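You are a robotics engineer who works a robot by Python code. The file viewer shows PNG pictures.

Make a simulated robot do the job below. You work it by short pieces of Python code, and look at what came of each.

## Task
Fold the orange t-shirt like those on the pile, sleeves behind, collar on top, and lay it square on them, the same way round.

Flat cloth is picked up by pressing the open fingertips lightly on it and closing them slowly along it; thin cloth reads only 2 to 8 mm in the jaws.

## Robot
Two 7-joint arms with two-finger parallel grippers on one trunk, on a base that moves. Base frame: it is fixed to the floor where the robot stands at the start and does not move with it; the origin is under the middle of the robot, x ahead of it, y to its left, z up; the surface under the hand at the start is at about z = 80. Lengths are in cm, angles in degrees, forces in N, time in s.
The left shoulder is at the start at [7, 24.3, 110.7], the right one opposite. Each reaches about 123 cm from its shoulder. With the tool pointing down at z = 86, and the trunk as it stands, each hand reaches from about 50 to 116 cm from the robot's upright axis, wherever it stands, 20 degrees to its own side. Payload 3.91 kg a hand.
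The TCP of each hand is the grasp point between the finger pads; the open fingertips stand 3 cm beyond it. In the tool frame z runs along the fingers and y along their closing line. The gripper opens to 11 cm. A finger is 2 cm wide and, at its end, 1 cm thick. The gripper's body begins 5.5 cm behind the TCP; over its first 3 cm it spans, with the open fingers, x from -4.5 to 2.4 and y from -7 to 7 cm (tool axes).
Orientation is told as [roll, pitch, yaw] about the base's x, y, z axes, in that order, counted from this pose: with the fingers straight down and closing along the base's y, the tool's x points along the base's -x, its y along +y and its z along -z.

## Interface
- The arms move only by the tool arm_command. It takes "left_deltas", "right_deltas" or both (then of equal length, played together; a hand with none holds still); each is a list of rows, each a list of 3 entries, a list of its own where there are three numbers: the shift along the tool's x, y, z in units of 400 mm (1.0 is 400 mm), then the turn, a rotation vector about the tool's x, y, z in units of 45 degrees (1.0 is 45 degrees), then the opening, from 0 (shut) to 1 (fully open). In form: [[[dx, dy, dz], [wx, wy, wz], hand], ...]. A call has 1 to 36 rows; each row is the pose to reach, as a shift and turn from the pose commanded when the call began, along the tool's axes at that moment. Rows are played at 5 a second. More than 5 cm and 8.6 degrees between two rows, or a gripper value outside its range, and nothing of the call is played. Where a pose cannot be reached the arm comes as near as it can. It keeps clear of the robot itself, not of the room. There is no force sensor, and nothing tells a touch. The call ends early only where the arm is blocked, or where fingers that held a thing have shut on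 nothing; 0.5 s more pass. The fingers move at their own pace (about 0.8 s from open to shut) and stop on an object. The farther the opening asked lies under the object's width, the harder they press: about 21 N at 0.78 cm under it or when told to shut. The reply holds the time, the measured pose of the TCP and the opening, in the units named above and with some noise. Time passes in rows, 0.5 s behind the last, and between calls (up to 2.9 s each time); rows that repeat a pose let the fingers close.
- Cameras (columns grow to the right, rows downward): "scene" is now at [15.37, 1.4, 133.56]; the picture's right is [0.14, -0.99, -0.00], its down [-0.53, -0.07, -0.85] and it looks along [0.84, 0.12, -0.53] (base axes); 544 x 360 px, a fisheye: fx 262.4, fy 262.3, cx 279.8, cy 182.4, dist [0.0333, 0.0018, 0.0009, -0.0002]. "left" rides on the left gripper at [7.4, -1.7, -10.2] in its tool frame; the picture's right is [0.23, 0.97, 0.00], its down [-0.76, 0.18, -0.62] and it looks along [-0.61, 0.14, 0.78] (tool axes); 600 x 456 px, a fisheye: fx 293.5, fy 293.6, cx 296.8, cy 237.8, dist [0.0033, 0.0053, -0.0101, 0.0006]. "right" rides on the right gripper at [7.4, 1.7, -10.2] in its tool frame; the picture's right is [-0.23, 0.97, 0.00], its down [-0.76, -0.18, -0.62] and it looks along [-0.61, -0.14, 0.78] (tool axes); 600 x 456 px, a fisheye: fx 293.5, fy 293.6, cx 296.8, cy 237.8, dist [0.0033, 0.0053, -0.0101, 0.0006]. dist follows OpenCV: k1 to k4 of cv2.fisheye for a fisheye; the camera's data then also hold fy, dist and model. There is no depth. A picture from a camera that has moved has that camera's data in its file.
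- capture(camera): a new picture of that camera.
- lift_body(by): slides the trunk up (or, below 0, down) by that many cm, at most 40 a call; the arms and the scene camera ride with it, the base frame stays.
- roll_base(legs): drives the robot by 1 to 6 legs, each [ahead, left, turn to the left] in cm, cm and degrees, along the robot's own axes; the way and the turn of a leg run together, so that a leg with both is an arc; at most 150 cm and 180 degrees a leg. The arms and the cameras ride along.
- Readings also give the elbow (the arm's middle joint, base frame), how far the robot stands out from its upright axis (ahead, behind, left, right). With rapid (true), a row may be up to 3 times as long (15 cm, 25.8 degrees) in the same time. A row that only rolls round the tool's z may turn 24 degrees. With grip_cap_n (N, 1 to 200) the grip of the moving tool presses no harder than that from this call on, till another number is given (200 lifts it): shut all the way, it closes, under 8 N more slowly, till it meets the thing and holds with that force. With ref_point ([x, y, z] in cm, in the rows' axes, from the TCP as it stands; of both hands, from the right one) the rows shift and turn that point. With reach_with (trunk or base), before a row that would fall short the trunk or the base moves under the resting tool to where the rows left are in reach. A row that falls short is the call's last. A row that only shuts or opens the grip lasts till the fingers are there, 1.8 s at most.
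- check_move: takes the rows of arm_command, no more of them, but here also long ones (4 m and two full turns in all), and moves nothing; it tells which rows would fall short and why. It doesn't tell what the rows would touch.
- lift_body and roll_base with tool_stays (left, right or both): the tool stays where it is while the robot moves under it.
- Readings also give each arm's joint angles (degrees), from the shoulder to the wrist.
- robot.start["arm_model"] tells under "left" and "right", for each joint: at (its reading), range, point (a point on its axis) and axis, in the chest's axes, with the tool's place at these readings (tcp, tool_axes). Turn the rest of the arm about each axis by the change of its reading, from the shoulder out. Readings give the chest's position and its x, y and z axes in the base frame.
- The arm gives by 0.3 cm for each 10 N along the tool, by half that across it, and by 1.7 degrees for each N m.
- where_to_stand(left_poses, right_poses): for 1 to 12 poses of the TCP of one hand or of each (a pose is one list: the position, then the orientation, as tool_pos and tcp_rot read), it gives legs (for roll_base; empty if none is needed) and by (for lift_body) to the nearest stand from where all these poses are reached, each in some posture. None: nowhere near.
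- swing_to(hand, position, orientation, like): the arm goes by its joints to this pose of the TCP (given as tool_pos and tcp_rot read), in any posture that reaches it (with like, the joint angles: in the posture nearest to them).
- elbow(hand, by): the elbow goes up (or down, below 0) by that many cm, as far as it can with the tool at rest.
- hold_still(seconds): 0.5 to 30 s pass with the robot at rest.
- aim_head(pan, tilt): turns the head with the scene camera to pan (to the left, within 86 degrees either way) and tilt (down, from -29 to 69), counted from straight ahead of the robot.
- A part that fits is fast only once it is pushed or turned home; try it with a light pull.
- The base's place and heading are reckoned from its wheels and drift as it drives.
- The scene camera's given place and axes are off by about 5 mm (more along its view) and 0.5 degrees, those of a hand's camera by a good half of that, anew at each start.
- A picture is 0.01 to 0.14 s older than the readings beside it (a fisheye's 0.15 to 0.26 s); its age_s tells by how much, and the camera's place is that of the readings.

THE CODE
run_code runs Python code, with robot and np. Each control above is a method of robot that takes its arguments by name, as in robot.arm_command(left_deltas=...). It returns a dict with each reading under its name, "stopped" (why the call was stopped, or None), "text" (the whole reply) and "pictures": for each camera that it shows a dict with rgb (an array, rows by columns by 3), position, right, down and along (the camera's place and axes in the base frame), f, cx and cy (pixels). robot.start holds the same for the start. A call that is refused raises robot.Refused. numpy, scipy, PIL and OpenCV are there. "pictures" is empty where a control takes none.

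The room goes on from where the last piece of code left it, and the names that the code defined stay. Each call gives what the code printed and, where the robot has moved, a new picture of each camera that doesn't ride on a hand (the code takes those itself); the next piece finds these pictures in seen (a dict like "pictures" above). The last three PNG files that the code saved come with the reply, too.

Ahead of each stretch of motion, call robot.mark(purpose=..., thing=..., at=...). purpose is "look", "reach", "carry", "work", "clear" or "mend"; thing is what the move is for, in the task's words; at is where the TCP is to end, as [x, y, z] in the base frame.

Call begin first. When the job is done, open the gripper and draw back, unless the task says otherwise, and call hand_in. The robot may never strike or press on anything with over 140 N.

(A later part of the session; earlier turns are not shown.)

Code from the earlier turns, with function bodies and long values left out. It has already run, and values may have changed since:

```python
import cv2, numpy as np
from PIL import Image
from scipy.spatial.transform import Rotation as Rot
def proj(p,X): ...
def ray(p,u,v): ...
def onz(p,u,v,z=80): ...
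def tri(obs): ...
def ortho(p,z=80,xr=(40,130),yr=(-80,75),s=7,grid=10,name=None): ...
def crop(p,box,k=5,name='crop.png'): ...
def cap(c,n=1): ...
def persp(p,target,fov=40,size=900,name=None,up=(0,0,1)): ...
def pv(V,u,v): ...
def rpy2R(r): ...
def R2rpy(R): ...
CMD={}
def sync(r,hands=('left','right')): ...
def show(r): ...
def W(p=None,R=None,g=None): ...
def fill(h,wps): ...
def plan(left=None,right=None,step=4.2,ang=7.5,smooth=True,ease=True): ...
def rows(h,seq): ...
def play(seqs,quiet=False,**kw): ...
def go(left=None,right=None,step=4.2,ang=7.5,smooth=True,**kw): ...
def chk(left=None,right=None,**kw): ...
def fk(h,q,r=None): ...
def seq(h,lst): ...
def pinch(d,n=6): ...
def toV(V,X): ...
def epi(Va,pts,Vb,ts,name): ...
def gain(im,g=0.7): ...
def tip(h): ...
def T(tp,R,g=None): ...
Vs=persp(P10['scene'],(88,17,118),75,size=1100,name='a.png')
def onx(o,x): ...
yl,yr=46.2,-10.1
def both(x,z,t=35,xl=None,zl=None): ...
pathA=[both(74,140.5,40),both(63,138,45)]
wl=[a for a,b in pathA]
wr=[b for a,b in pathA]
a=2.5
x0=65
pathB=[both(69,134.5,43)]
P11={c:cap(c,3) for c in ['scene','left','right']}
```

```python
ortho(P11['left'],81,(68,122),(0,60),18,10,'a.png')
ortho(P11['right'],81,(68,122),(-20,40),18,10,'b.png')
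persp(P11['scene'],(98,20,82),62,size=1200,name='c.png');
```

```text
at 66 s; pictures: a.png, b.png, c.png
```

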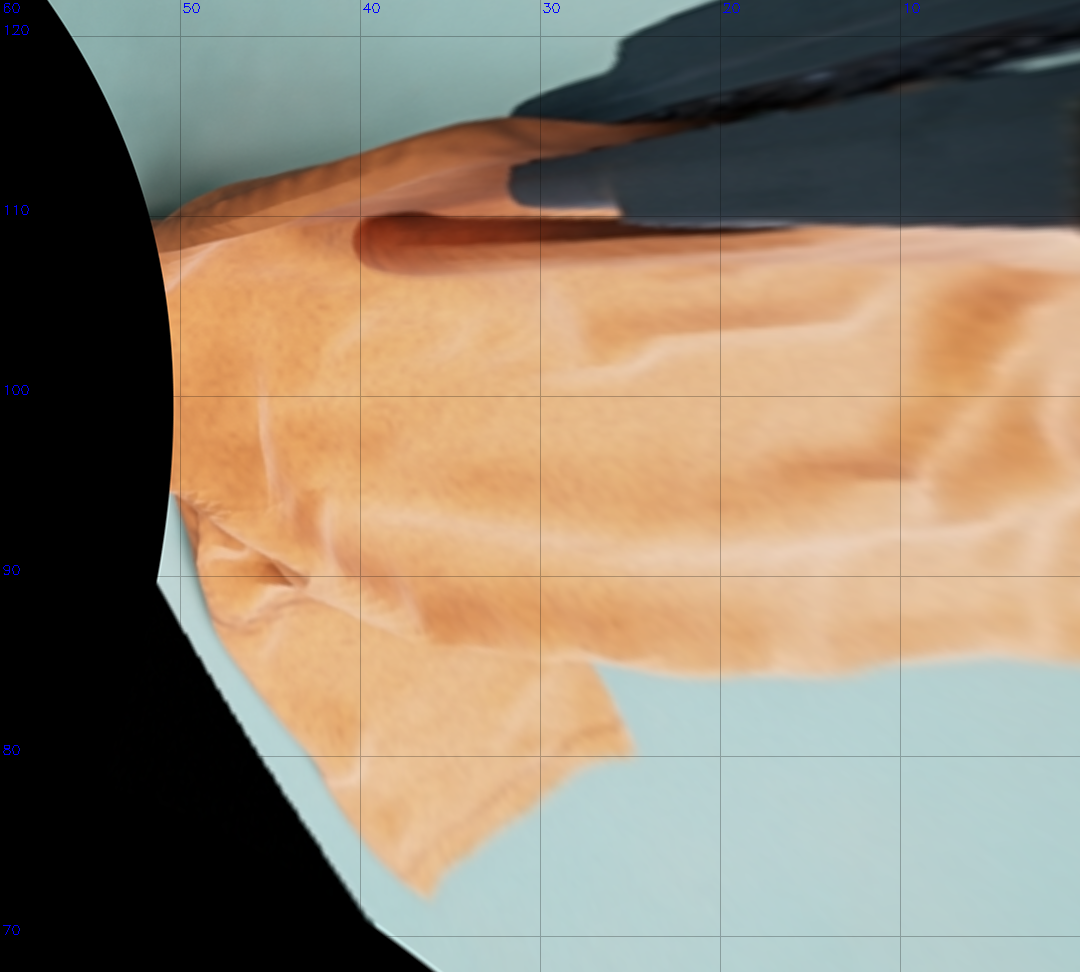

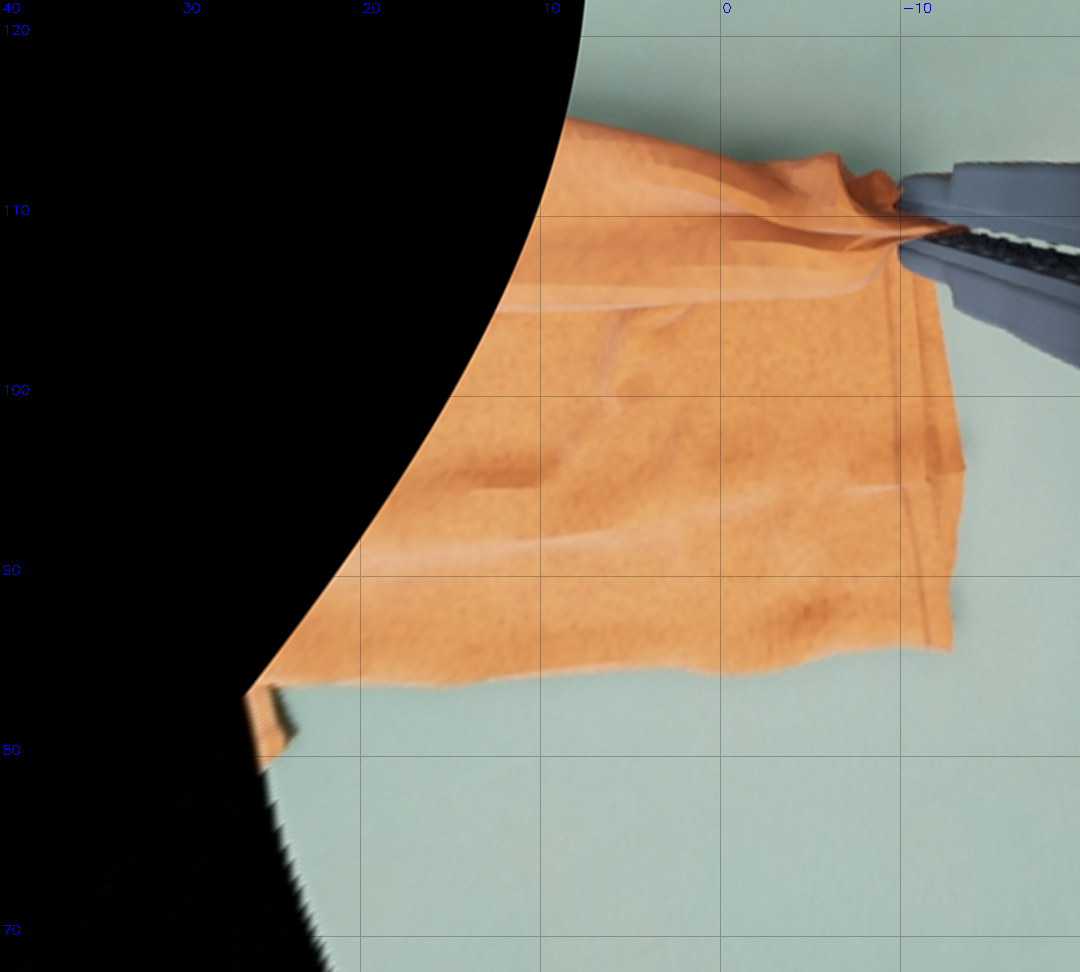

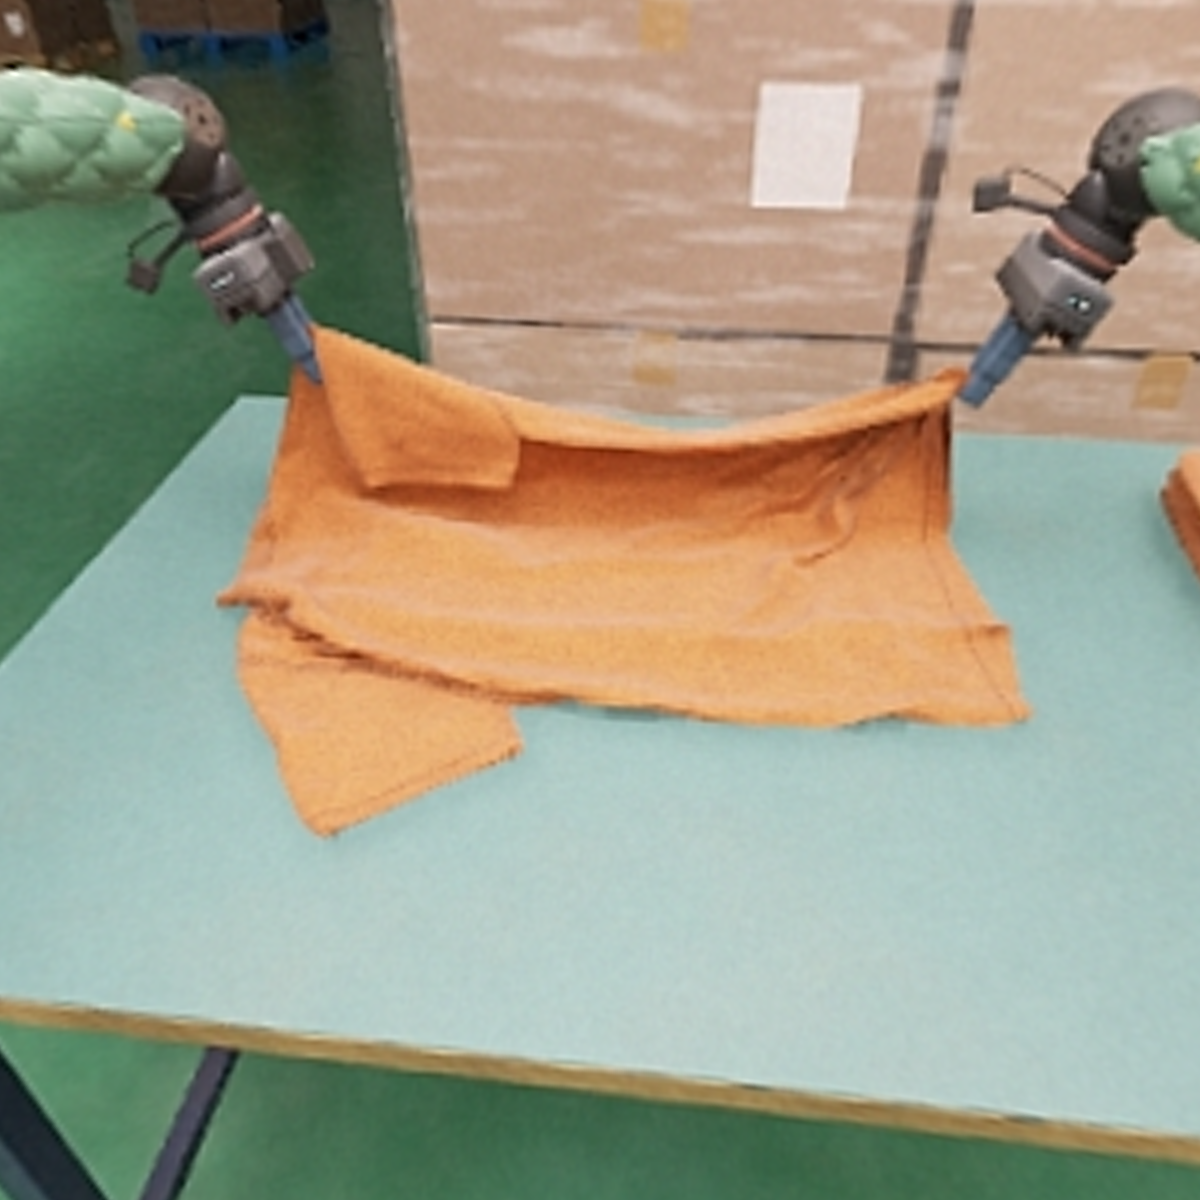

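```python
robot.mark(purpose='work',thing='orange t-shirt (draw it flat)',at=[128,47.5,90])
r=robot.roll_base(legs=[[8,0,0]]); show(r); sync(r)
tl,tr=tip('left'),tip('right'); print(tl,tr)
wl=[T((128,yl+0.2,88),(0,-25,-90))]; wr=[T((128,yr-0.2,88),(0,25,-90))]
chk(left=wl,right=wr)
r=go(left=wl,right=wr,step=2)
P12={c:cap(c,3) for c in ['scene','left','right']}
ortho(P12['scene'],80.5,(65,140),(-25,65),12,10,'a.png')
ortho(P12['left'],81,(72,132),(0,60),16,10,'b.png')
ortho(P12['right'],81,(72,132),(-20,40),16,10,'c.png');
```

```text
t 68.4 stopped None
  left [119.63, 47.34, 97.0] [0.0, -25.0, -90.1] open 0.3 q [109.3, 41.4, -119.5, 70.4, -46.7, 70.4, 107.3] elb [71.8, 72.0, 123.01]
  right [119.56, -11.52, 96.99] [0.2, 25.0, -89.8] open 0.45 q [93.4, 40.8, -90.5, 72.3, -66.9, 78.9, -60.6] elb [73.7, -42.3, 113.1]
  base [23.45, 14.3, -0.3] chest [24.87, 14.64, 110.51]
[119.62778718  46.07214715  94.28107664] [119.56604628 -10.25212411  94.2710932 ]
3 every row is in reach
t 70.4 stopped None
  left [127.97, 47.63, 90.66] [-0.1, -25.0, -90.1] open 0.3 q [99.9, 32.0, -116.7, 49.9, -44.4, 73.8, 98.2] elb [78.0, 64.5, 117.1]
  right [128.0, -11.63, 90.68] [0.2, 25.0, -89.8] open 0.45 q [89.2, 30.8, -89.9, 52.3, -67.1, 79.8, -71.3] elb [78.8, -34.3, 109.9]
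  base [23.42, 14.3, -0.3] chest [24.97, 14.64, 110.51]
at 71 s; pictures: scene, a.png, b.png, c.png
```

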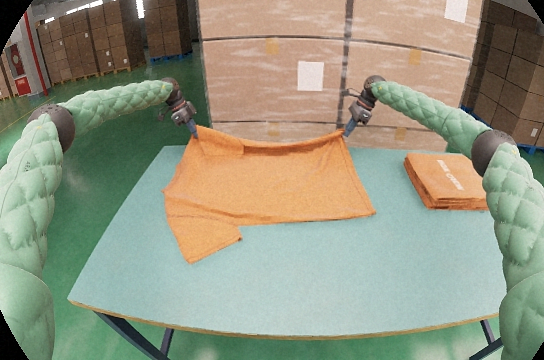

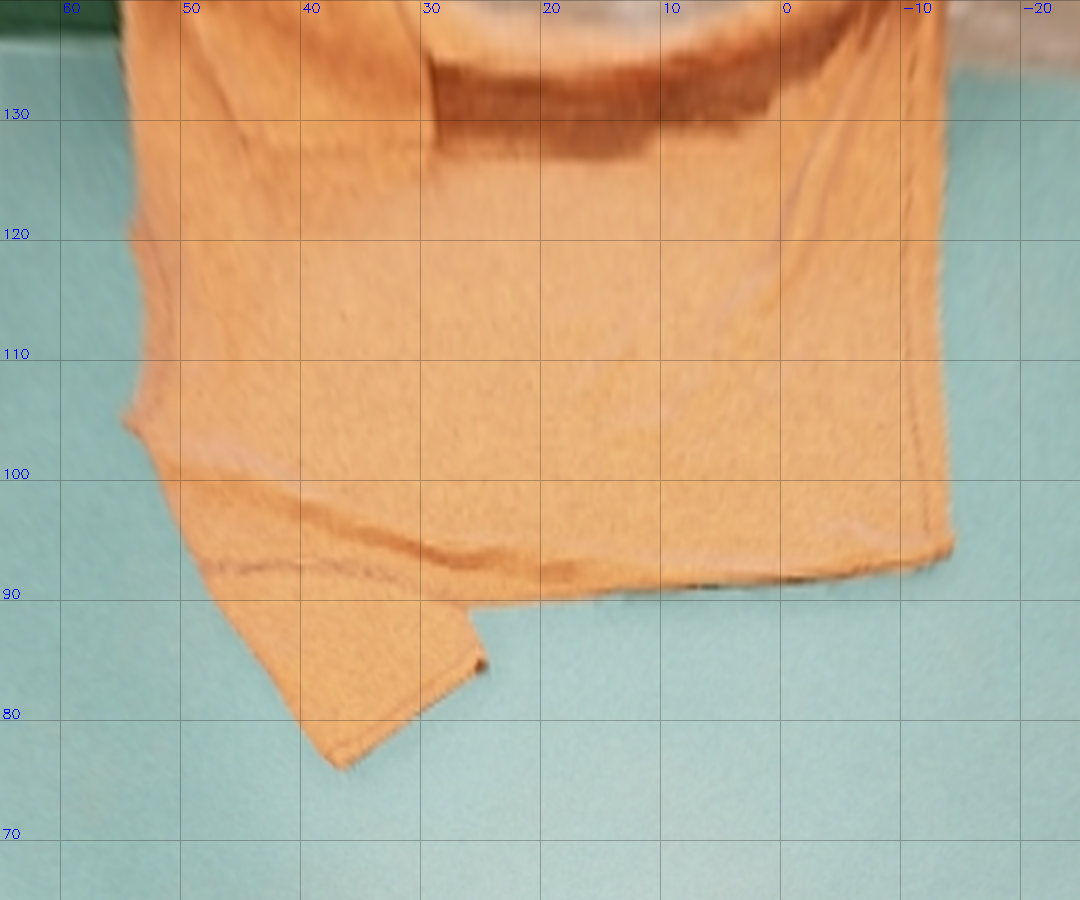

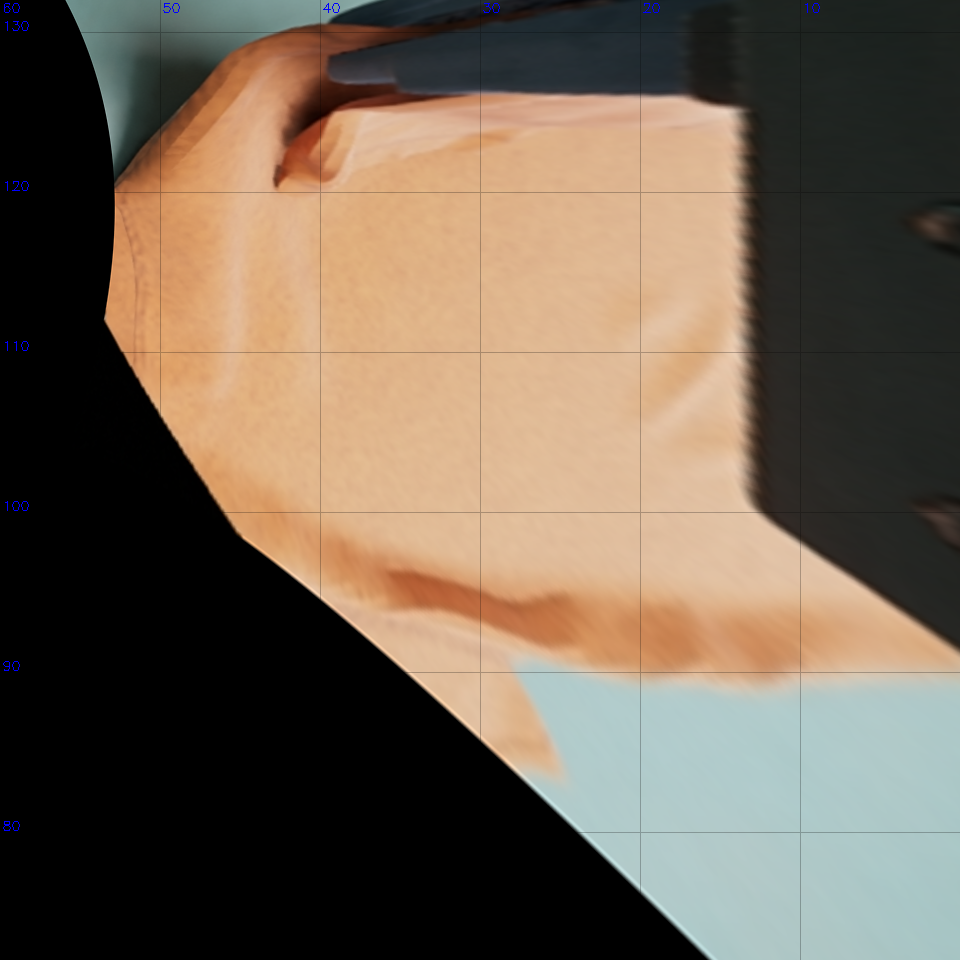

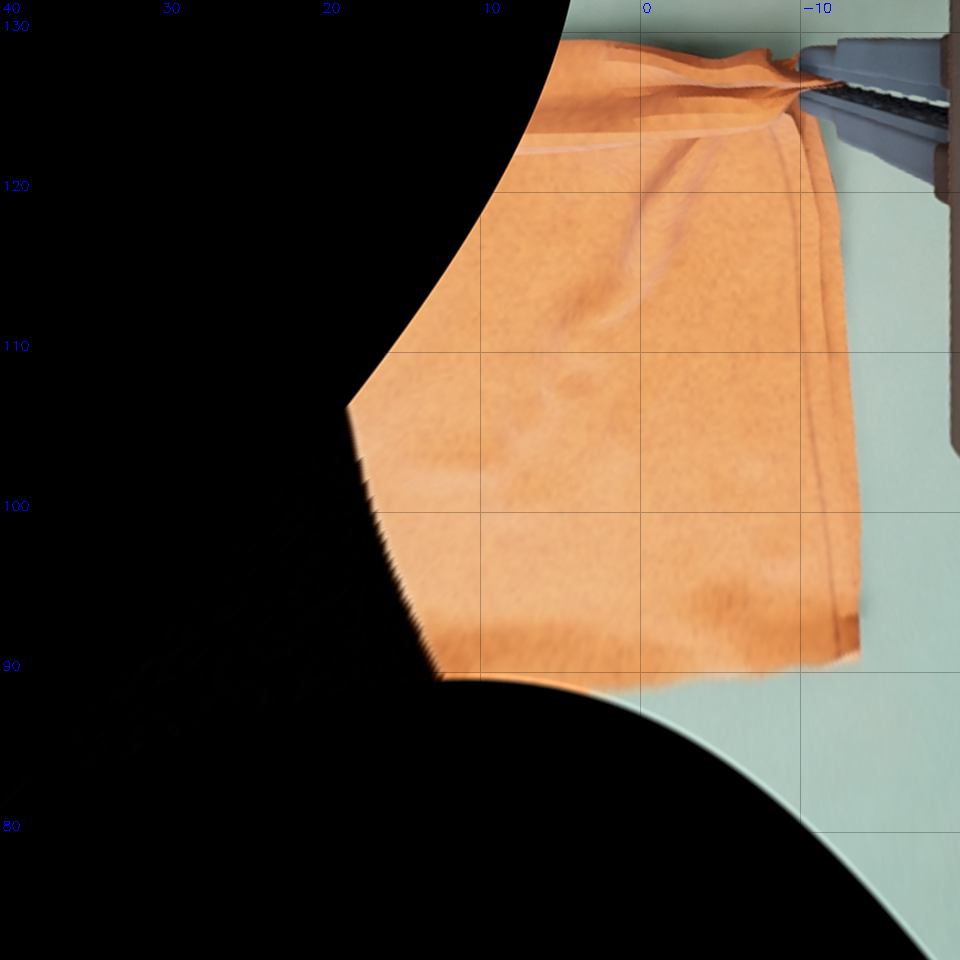

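```python
def Ry(a): return Rot.from_euler('y',a,degrees=True).as_matrix()
def RL(tx,ty=20): return Ry(-tx)@rpy2R((0,-ty,-90))
def RR(tx,ty=20): return Ry(-tx)@rpy2R((0,ty,-90))
path=[(123,93,10),(116,96,22),(110.5,94,33),(112,89.5,35),(117,85.8,35),(122.3,83.2,35)]
wl=[T((x,46.7,z),RL(t,20)) for x,z,t in path]
offs=[0.5,1.5,2.5,2.5,2.5,2.2]
wr=[T((x+o,-10.3,z-0.3),RR(t*0.4,20)) for (x,z,t),o in zip(path,offs)]
chk(left=wl,right=wr)
robot.mark(purpose='work',thing='far side and sleeve of the orange t-shirt (fold in)',at=wl[-1][0].round(1).tolist())
r=go(left=wl,right=wr,step=2.2)
P13={c:cap(c,3) for c in ['scene','left','right']}
persp(P13['scene'],(112,20,82),56,size=1200,name='a.png')
ortho(P13['left'],81,(90,135),(10,60),20,10,'b.png')
ortho(P13['right'],81,(90,135),(-20,30),20,10,'c.png');
```

```text
11 every row is in reach
t 75.8 stopped None
  left [120.66, 47.71, 85.43] [36.6, -16.3, -101.8] open 0.3 q [103.5, 49.0, -121.0, 86.9, -81.9, 29.9, 119.0] elb [68.1, 77.4, 117.6]
  right [123.81, -11.38, 85.66] [14.7, 19.3, -85.0] open 0.45 q [87.8, 39.5, -93.6, 72.1, -79.6, 62.4, -63.2] elb [74.4, -41.4, 108.7]
  base [23.42, 14.3, -0.3] chest [24.84, 14.68, 110.54]
at 76 s; pictures: scene, a.png, b.png, c.png
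```

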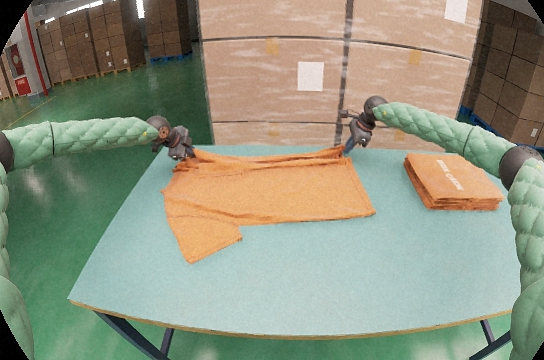

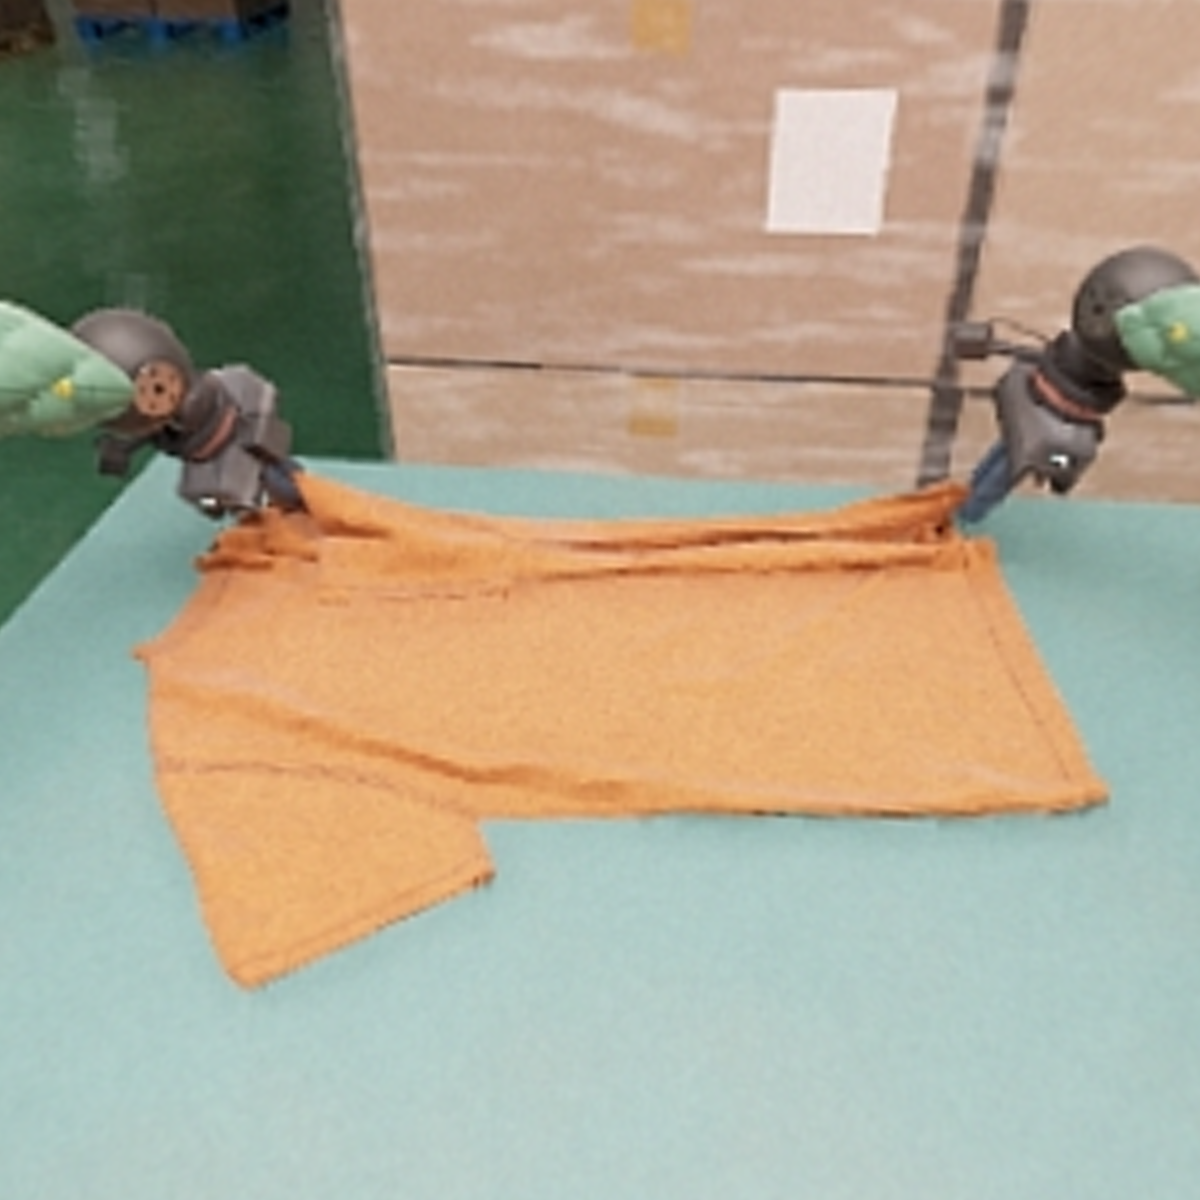

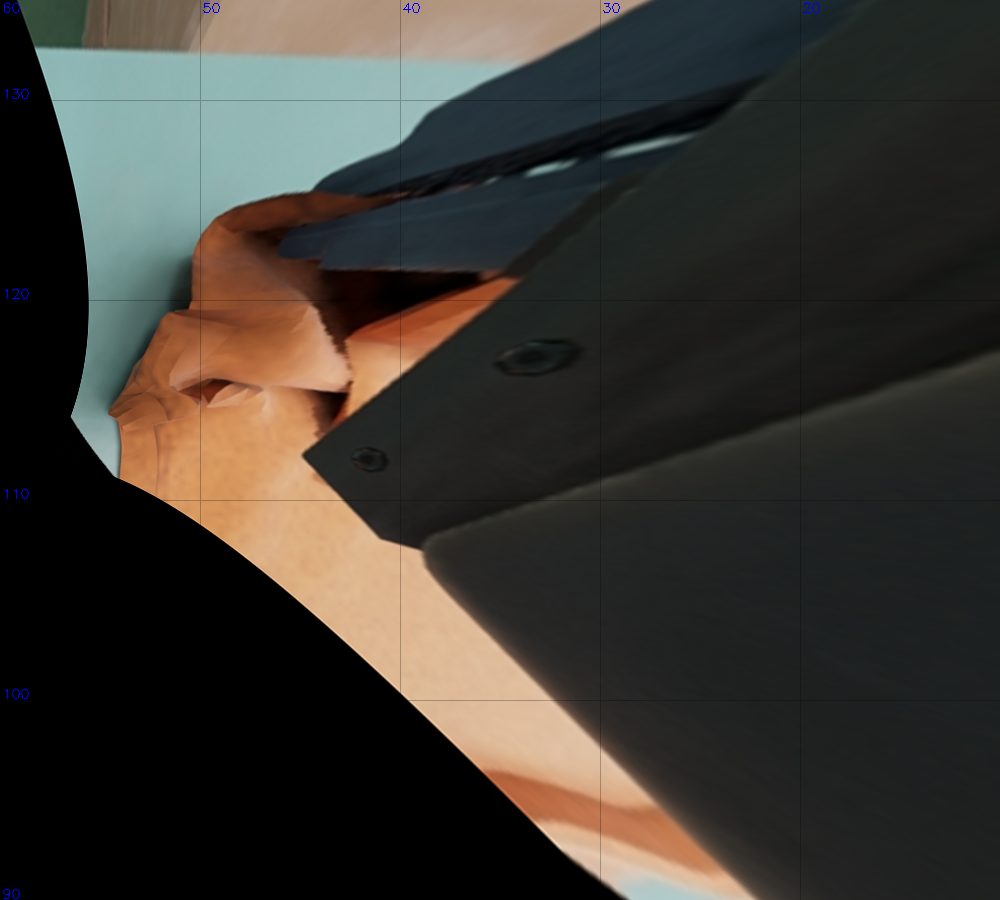

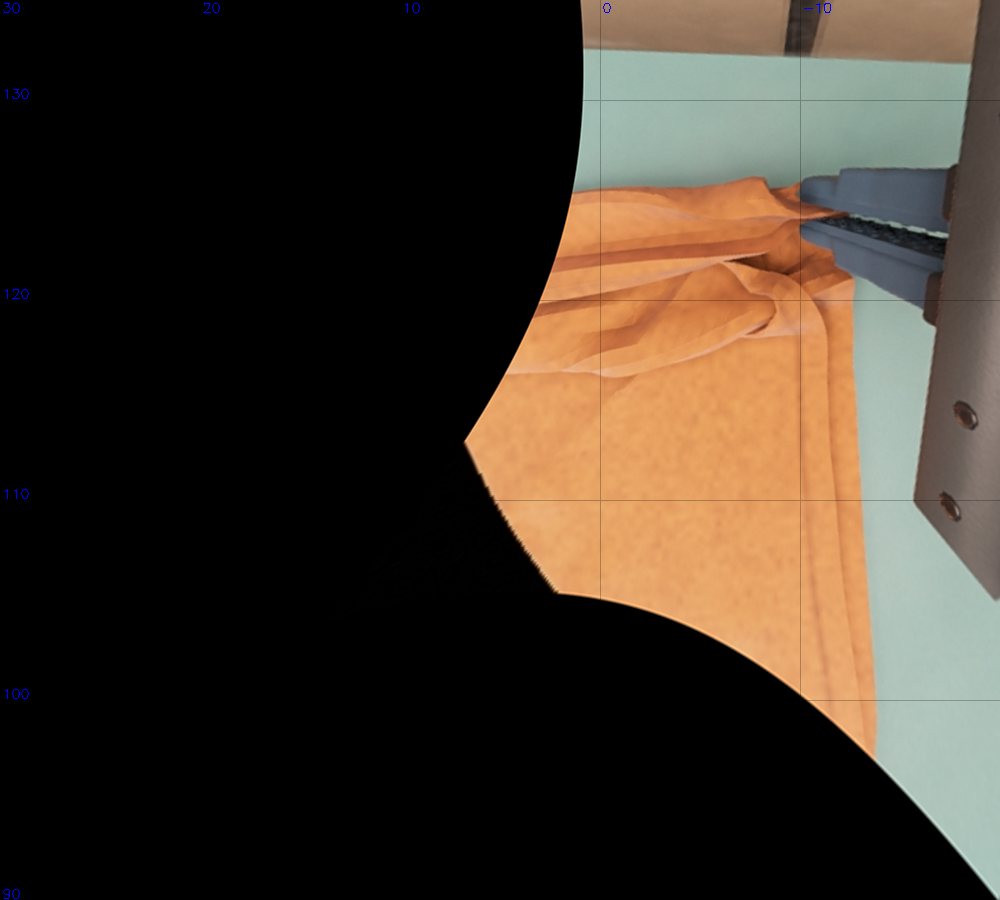

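```python
robot.mark(purpose='mend',thing='far side of the orange t-shirt (pull the pleat out)',at=[130,47.7,87])
wl=[T((126.5,46.8,84.3),RL(22,20)),T((130.8,46.9,84.3),RL(5,20))]
wr=[T((128,-10.3,84),RR(10,20)),T((131.2,-10.3,84),RR(0,20))]
chk(left=wl,right=wr)
r=go(left=wl,right=wr,step=2,ang=6)
P14={c:cap(c,3) for c in ['scene','left','right']}
persp(P14['scene'],(112,20,82),56,size=1200,name='a.png')
ortho(P14['left'],81,(90,135),(10,60),20,10,'b.png')
ortho(P14['right'],81,(90,135),(-20,30),20,10,'c.png');
```

```text
5 every row is in reach
t 77.5 stopped None
  left [130.53, 47.87, 87.12] [5.4, -20.0, -91.9] open 0.3 q [95.7, 30.8, -111.4, 47.5, -54.6, 70.2, 98.5] elb [78.9, 63.3, 114.1]
  right [131.19, -11.34, 86.88] [0.1, 20.0, -89.9] open 0.45 q [87.9, 24.7, -91.4, 42.2, -70.4, 80.7, -75.1] elb [81.0, -29.1, 108.7]
  base [23.41, 14.3, -0.3] chest [25.06, 14.66, 110.54]
at 78 s; pictures: scene, a.png, b.png, c.png
```

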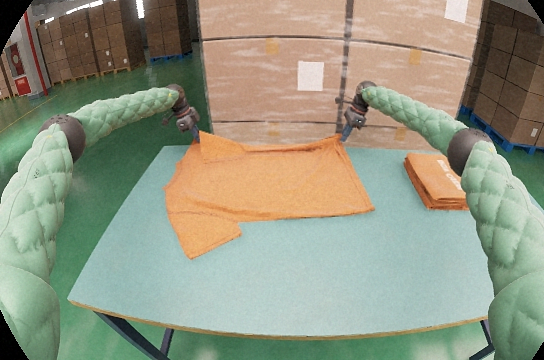

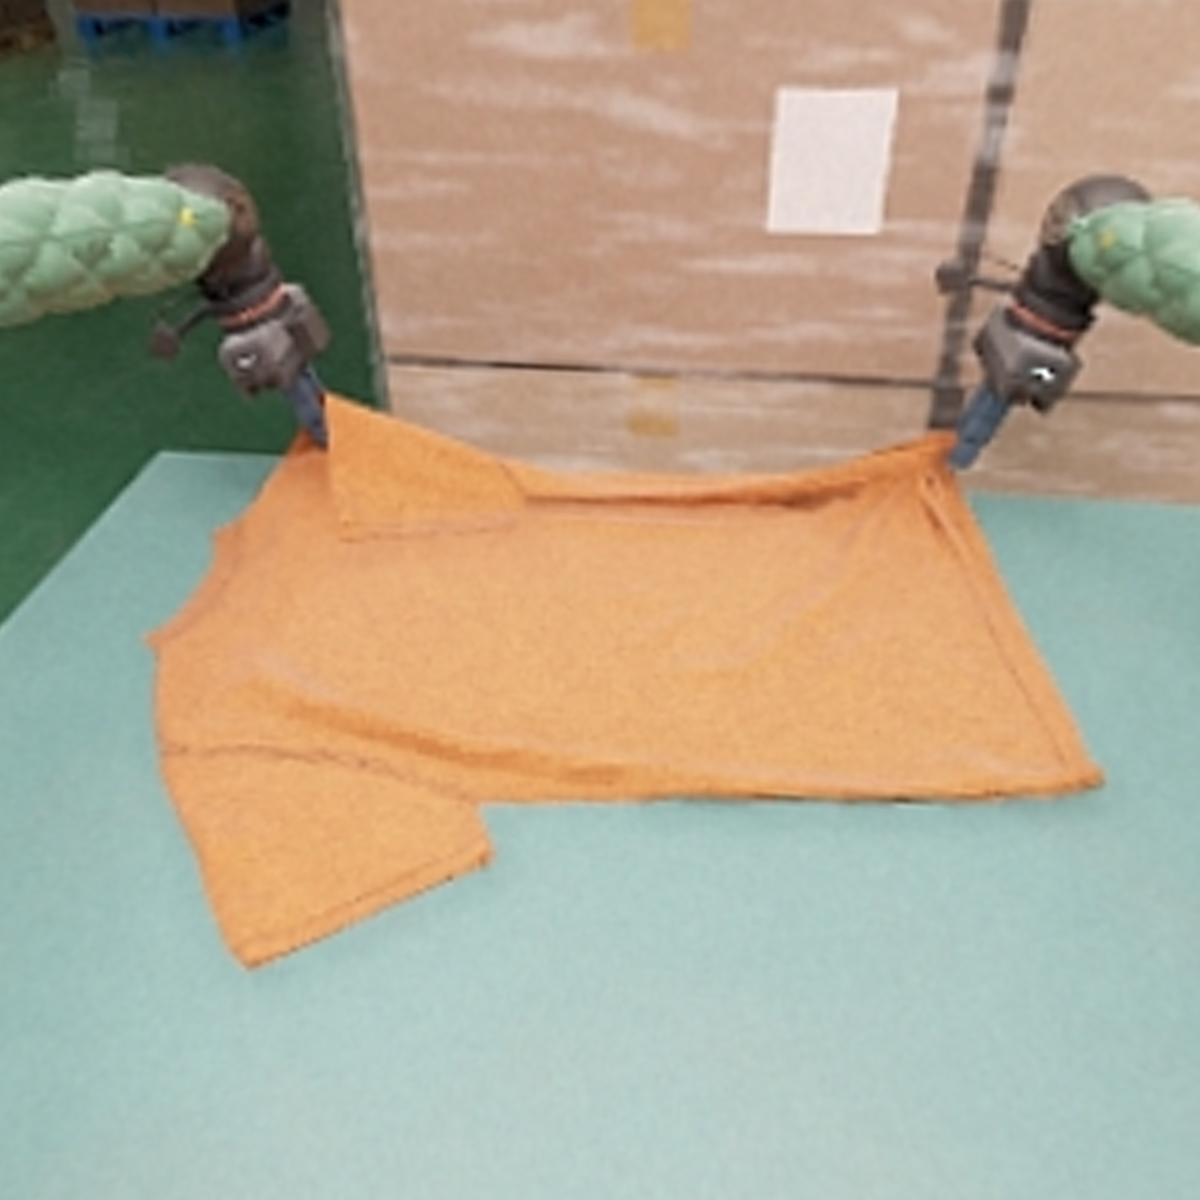

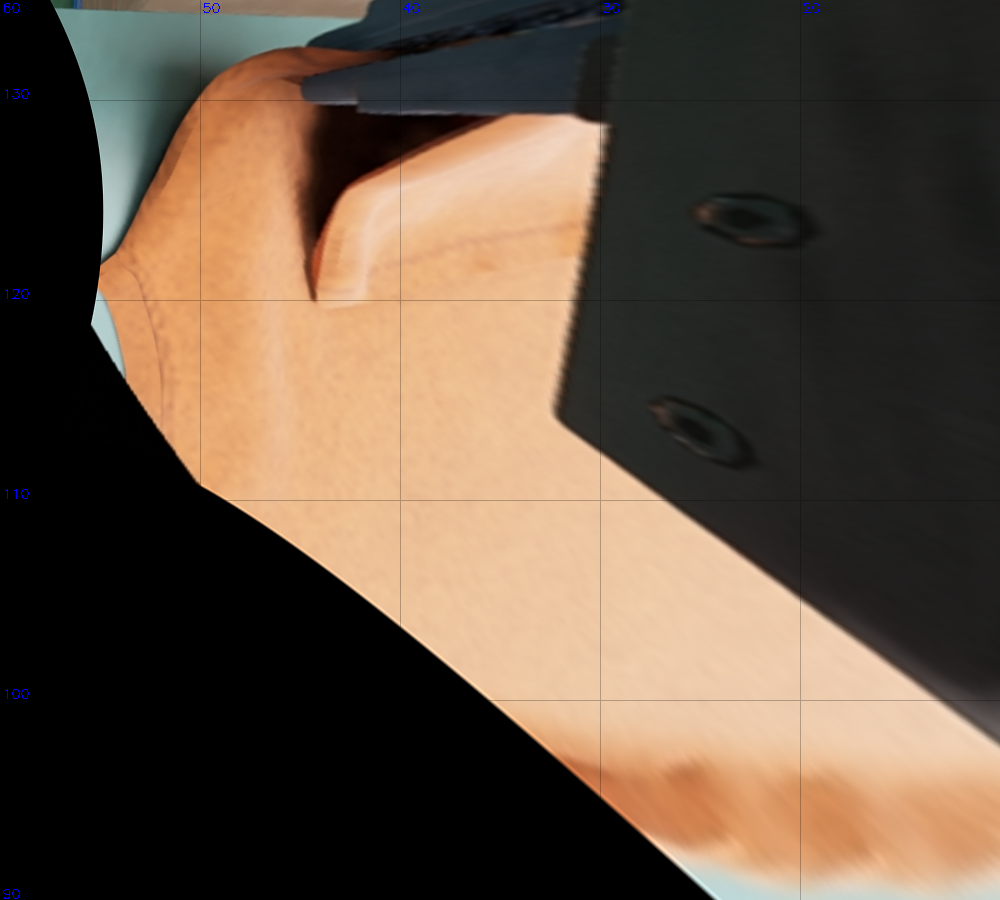

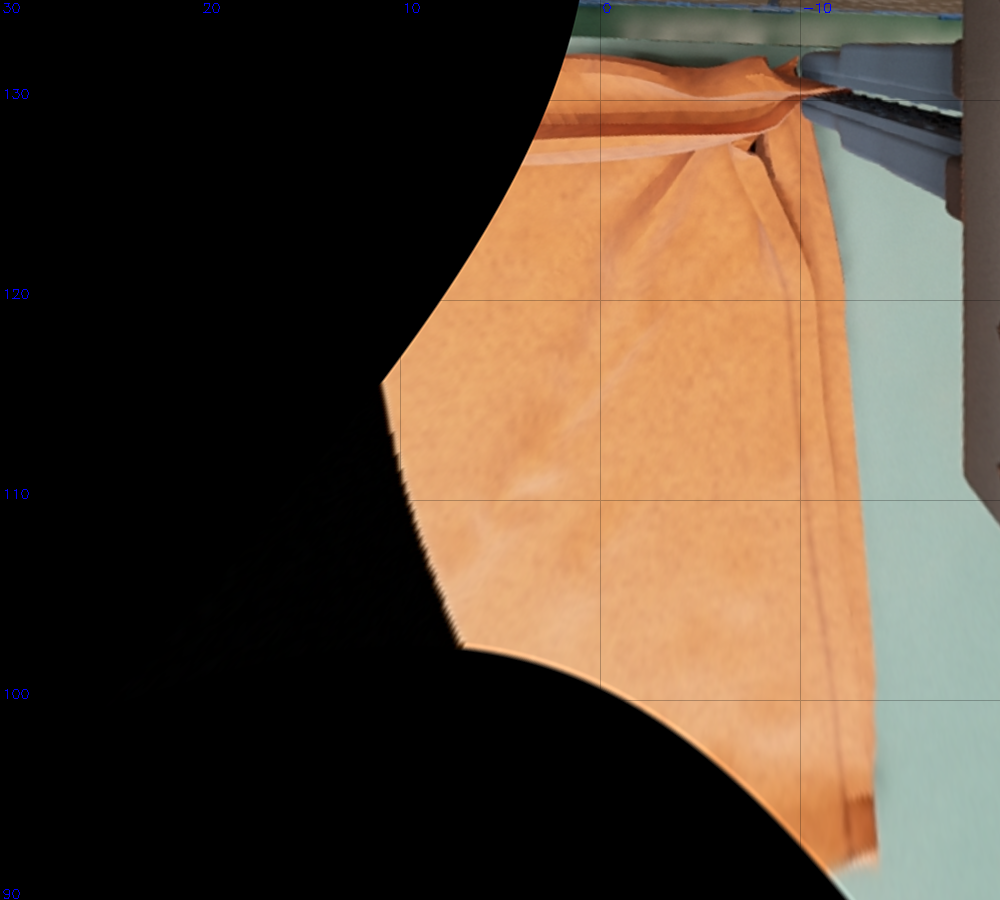

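```python
robot.mark(purpose='reach',thing='far sleeve of the orange t-shirt',at=[126,52.5,87])
a=T((130.5,46.9,82.0),RL(3,24),0.0)
s=plan(left=[a],step=1.5)['left']
s+=[[a[0],a[1],0.15],[a[0],a[1],0.27],[a[0],a[1],0.27]]
sv=list(CMD['left']); CMD['left']=[a[0],a[1],0.27]
s+=plan(left=[T((130,50.5,84),RL(0,32),0.3),T((126,50.5,84.8),RL(0,40),0.5)],step=2.5,ang=6)['left']
CMD['left']=sv
r=play({'left':s})
P15={c:cap(c,3) for c in ['scene','left']}
Vs=persp(P15['scene'],(124,38,83),24,size=900,name='a.png')
Vl=persp(P15['left'],(125,42,83),70,size=1000,name='b.png')
```

```text
t 81.0 stopped None
  left [125.97, 52.49, 87.11] [-0.2, -40.0, -90.0] open 5.52 q [90.0, 38.5, -101.3, 48.8, -42.1, 76.8, 91.7] elb [75.4, 69.5, 109.9]
  right [131.25, -11.31, 86.83] [0.1, 20.0, -89.9] open 0.45 q [87.9, 24.5, -91.4, 41.7, -70.4, 80.7, -75.3] elb [81.1, -28.9, 108.6]
  base [23.42, 14.3, -0.3] chest [25.01, 14.75, 110.54]
at 81 s; pictures: scene, a.png, b.png
```

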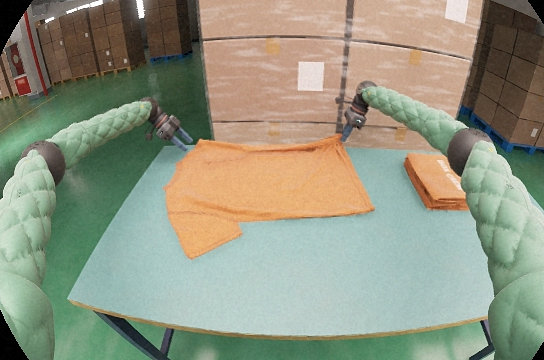

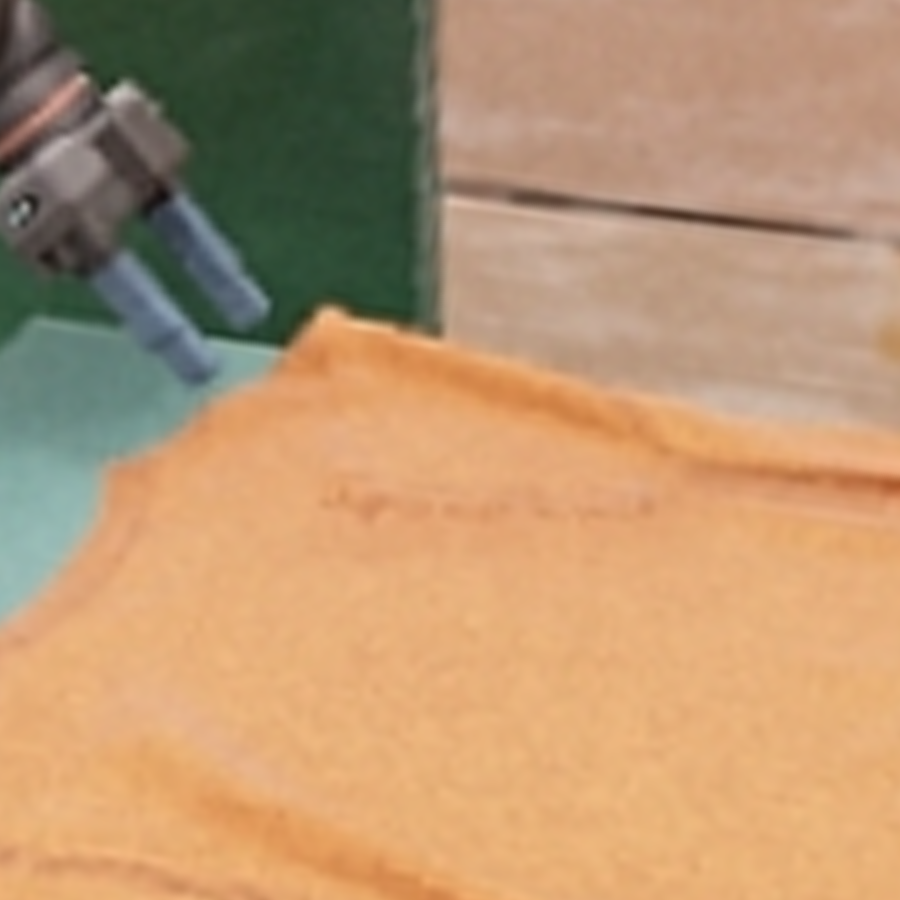

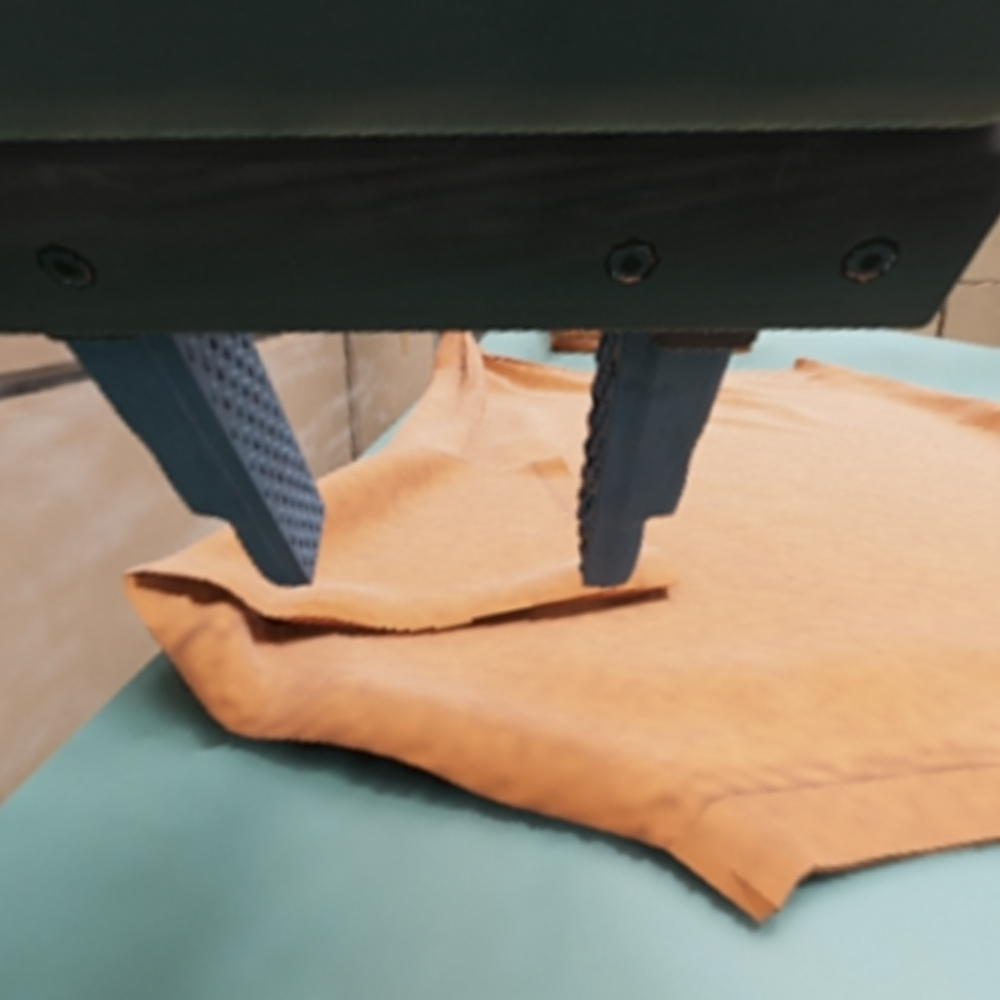

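```python
print(onz(*pv(Vl,668,592),81.2),onz(*pv(Vl,128,574),84))
r=go(left=[T((121.5,42.5,85),RL(0,8),0.5)],step=2.5,ang=6)
P16={c:cap(c,3) for c in ['left']}
Vl2=persp(P16['left'],(123,43,81),70,size=1000,name='b.png')
ortho(P16['left'],81,(108,136),(30,58),35,5,'a.png')
ortho(P15['left'],81,(108,136),(30,58),35,5,'c.png');
```

```text
[119.9402476   45.19587531  81.2       ] [132.80511804  50.65040253  84.        ]
t 83.3 stopped None
  left [121.45, 42.82, 87.93] [0.0, -8.3, -89.9] open 5.52 q [103.9, 34.5, -119.1, 69.6, -64.2, 70.1, 117.8] elb [76.3, 66.6, 120.0]
  right [131.25, -11.39, 86.83] [0.1, 20.0, -89.9] open 0.45 q [87.8, 24.5, -91.3, 41.7, -70.5, 80.7, -75.3] elb [81.1, -29.0, 108.59]
  base [23.42, 14.3, -0.3] chest [25.0, 14.66, 110.57]
at 83 s; pictures: scene, b.png, a.png, c.png
```

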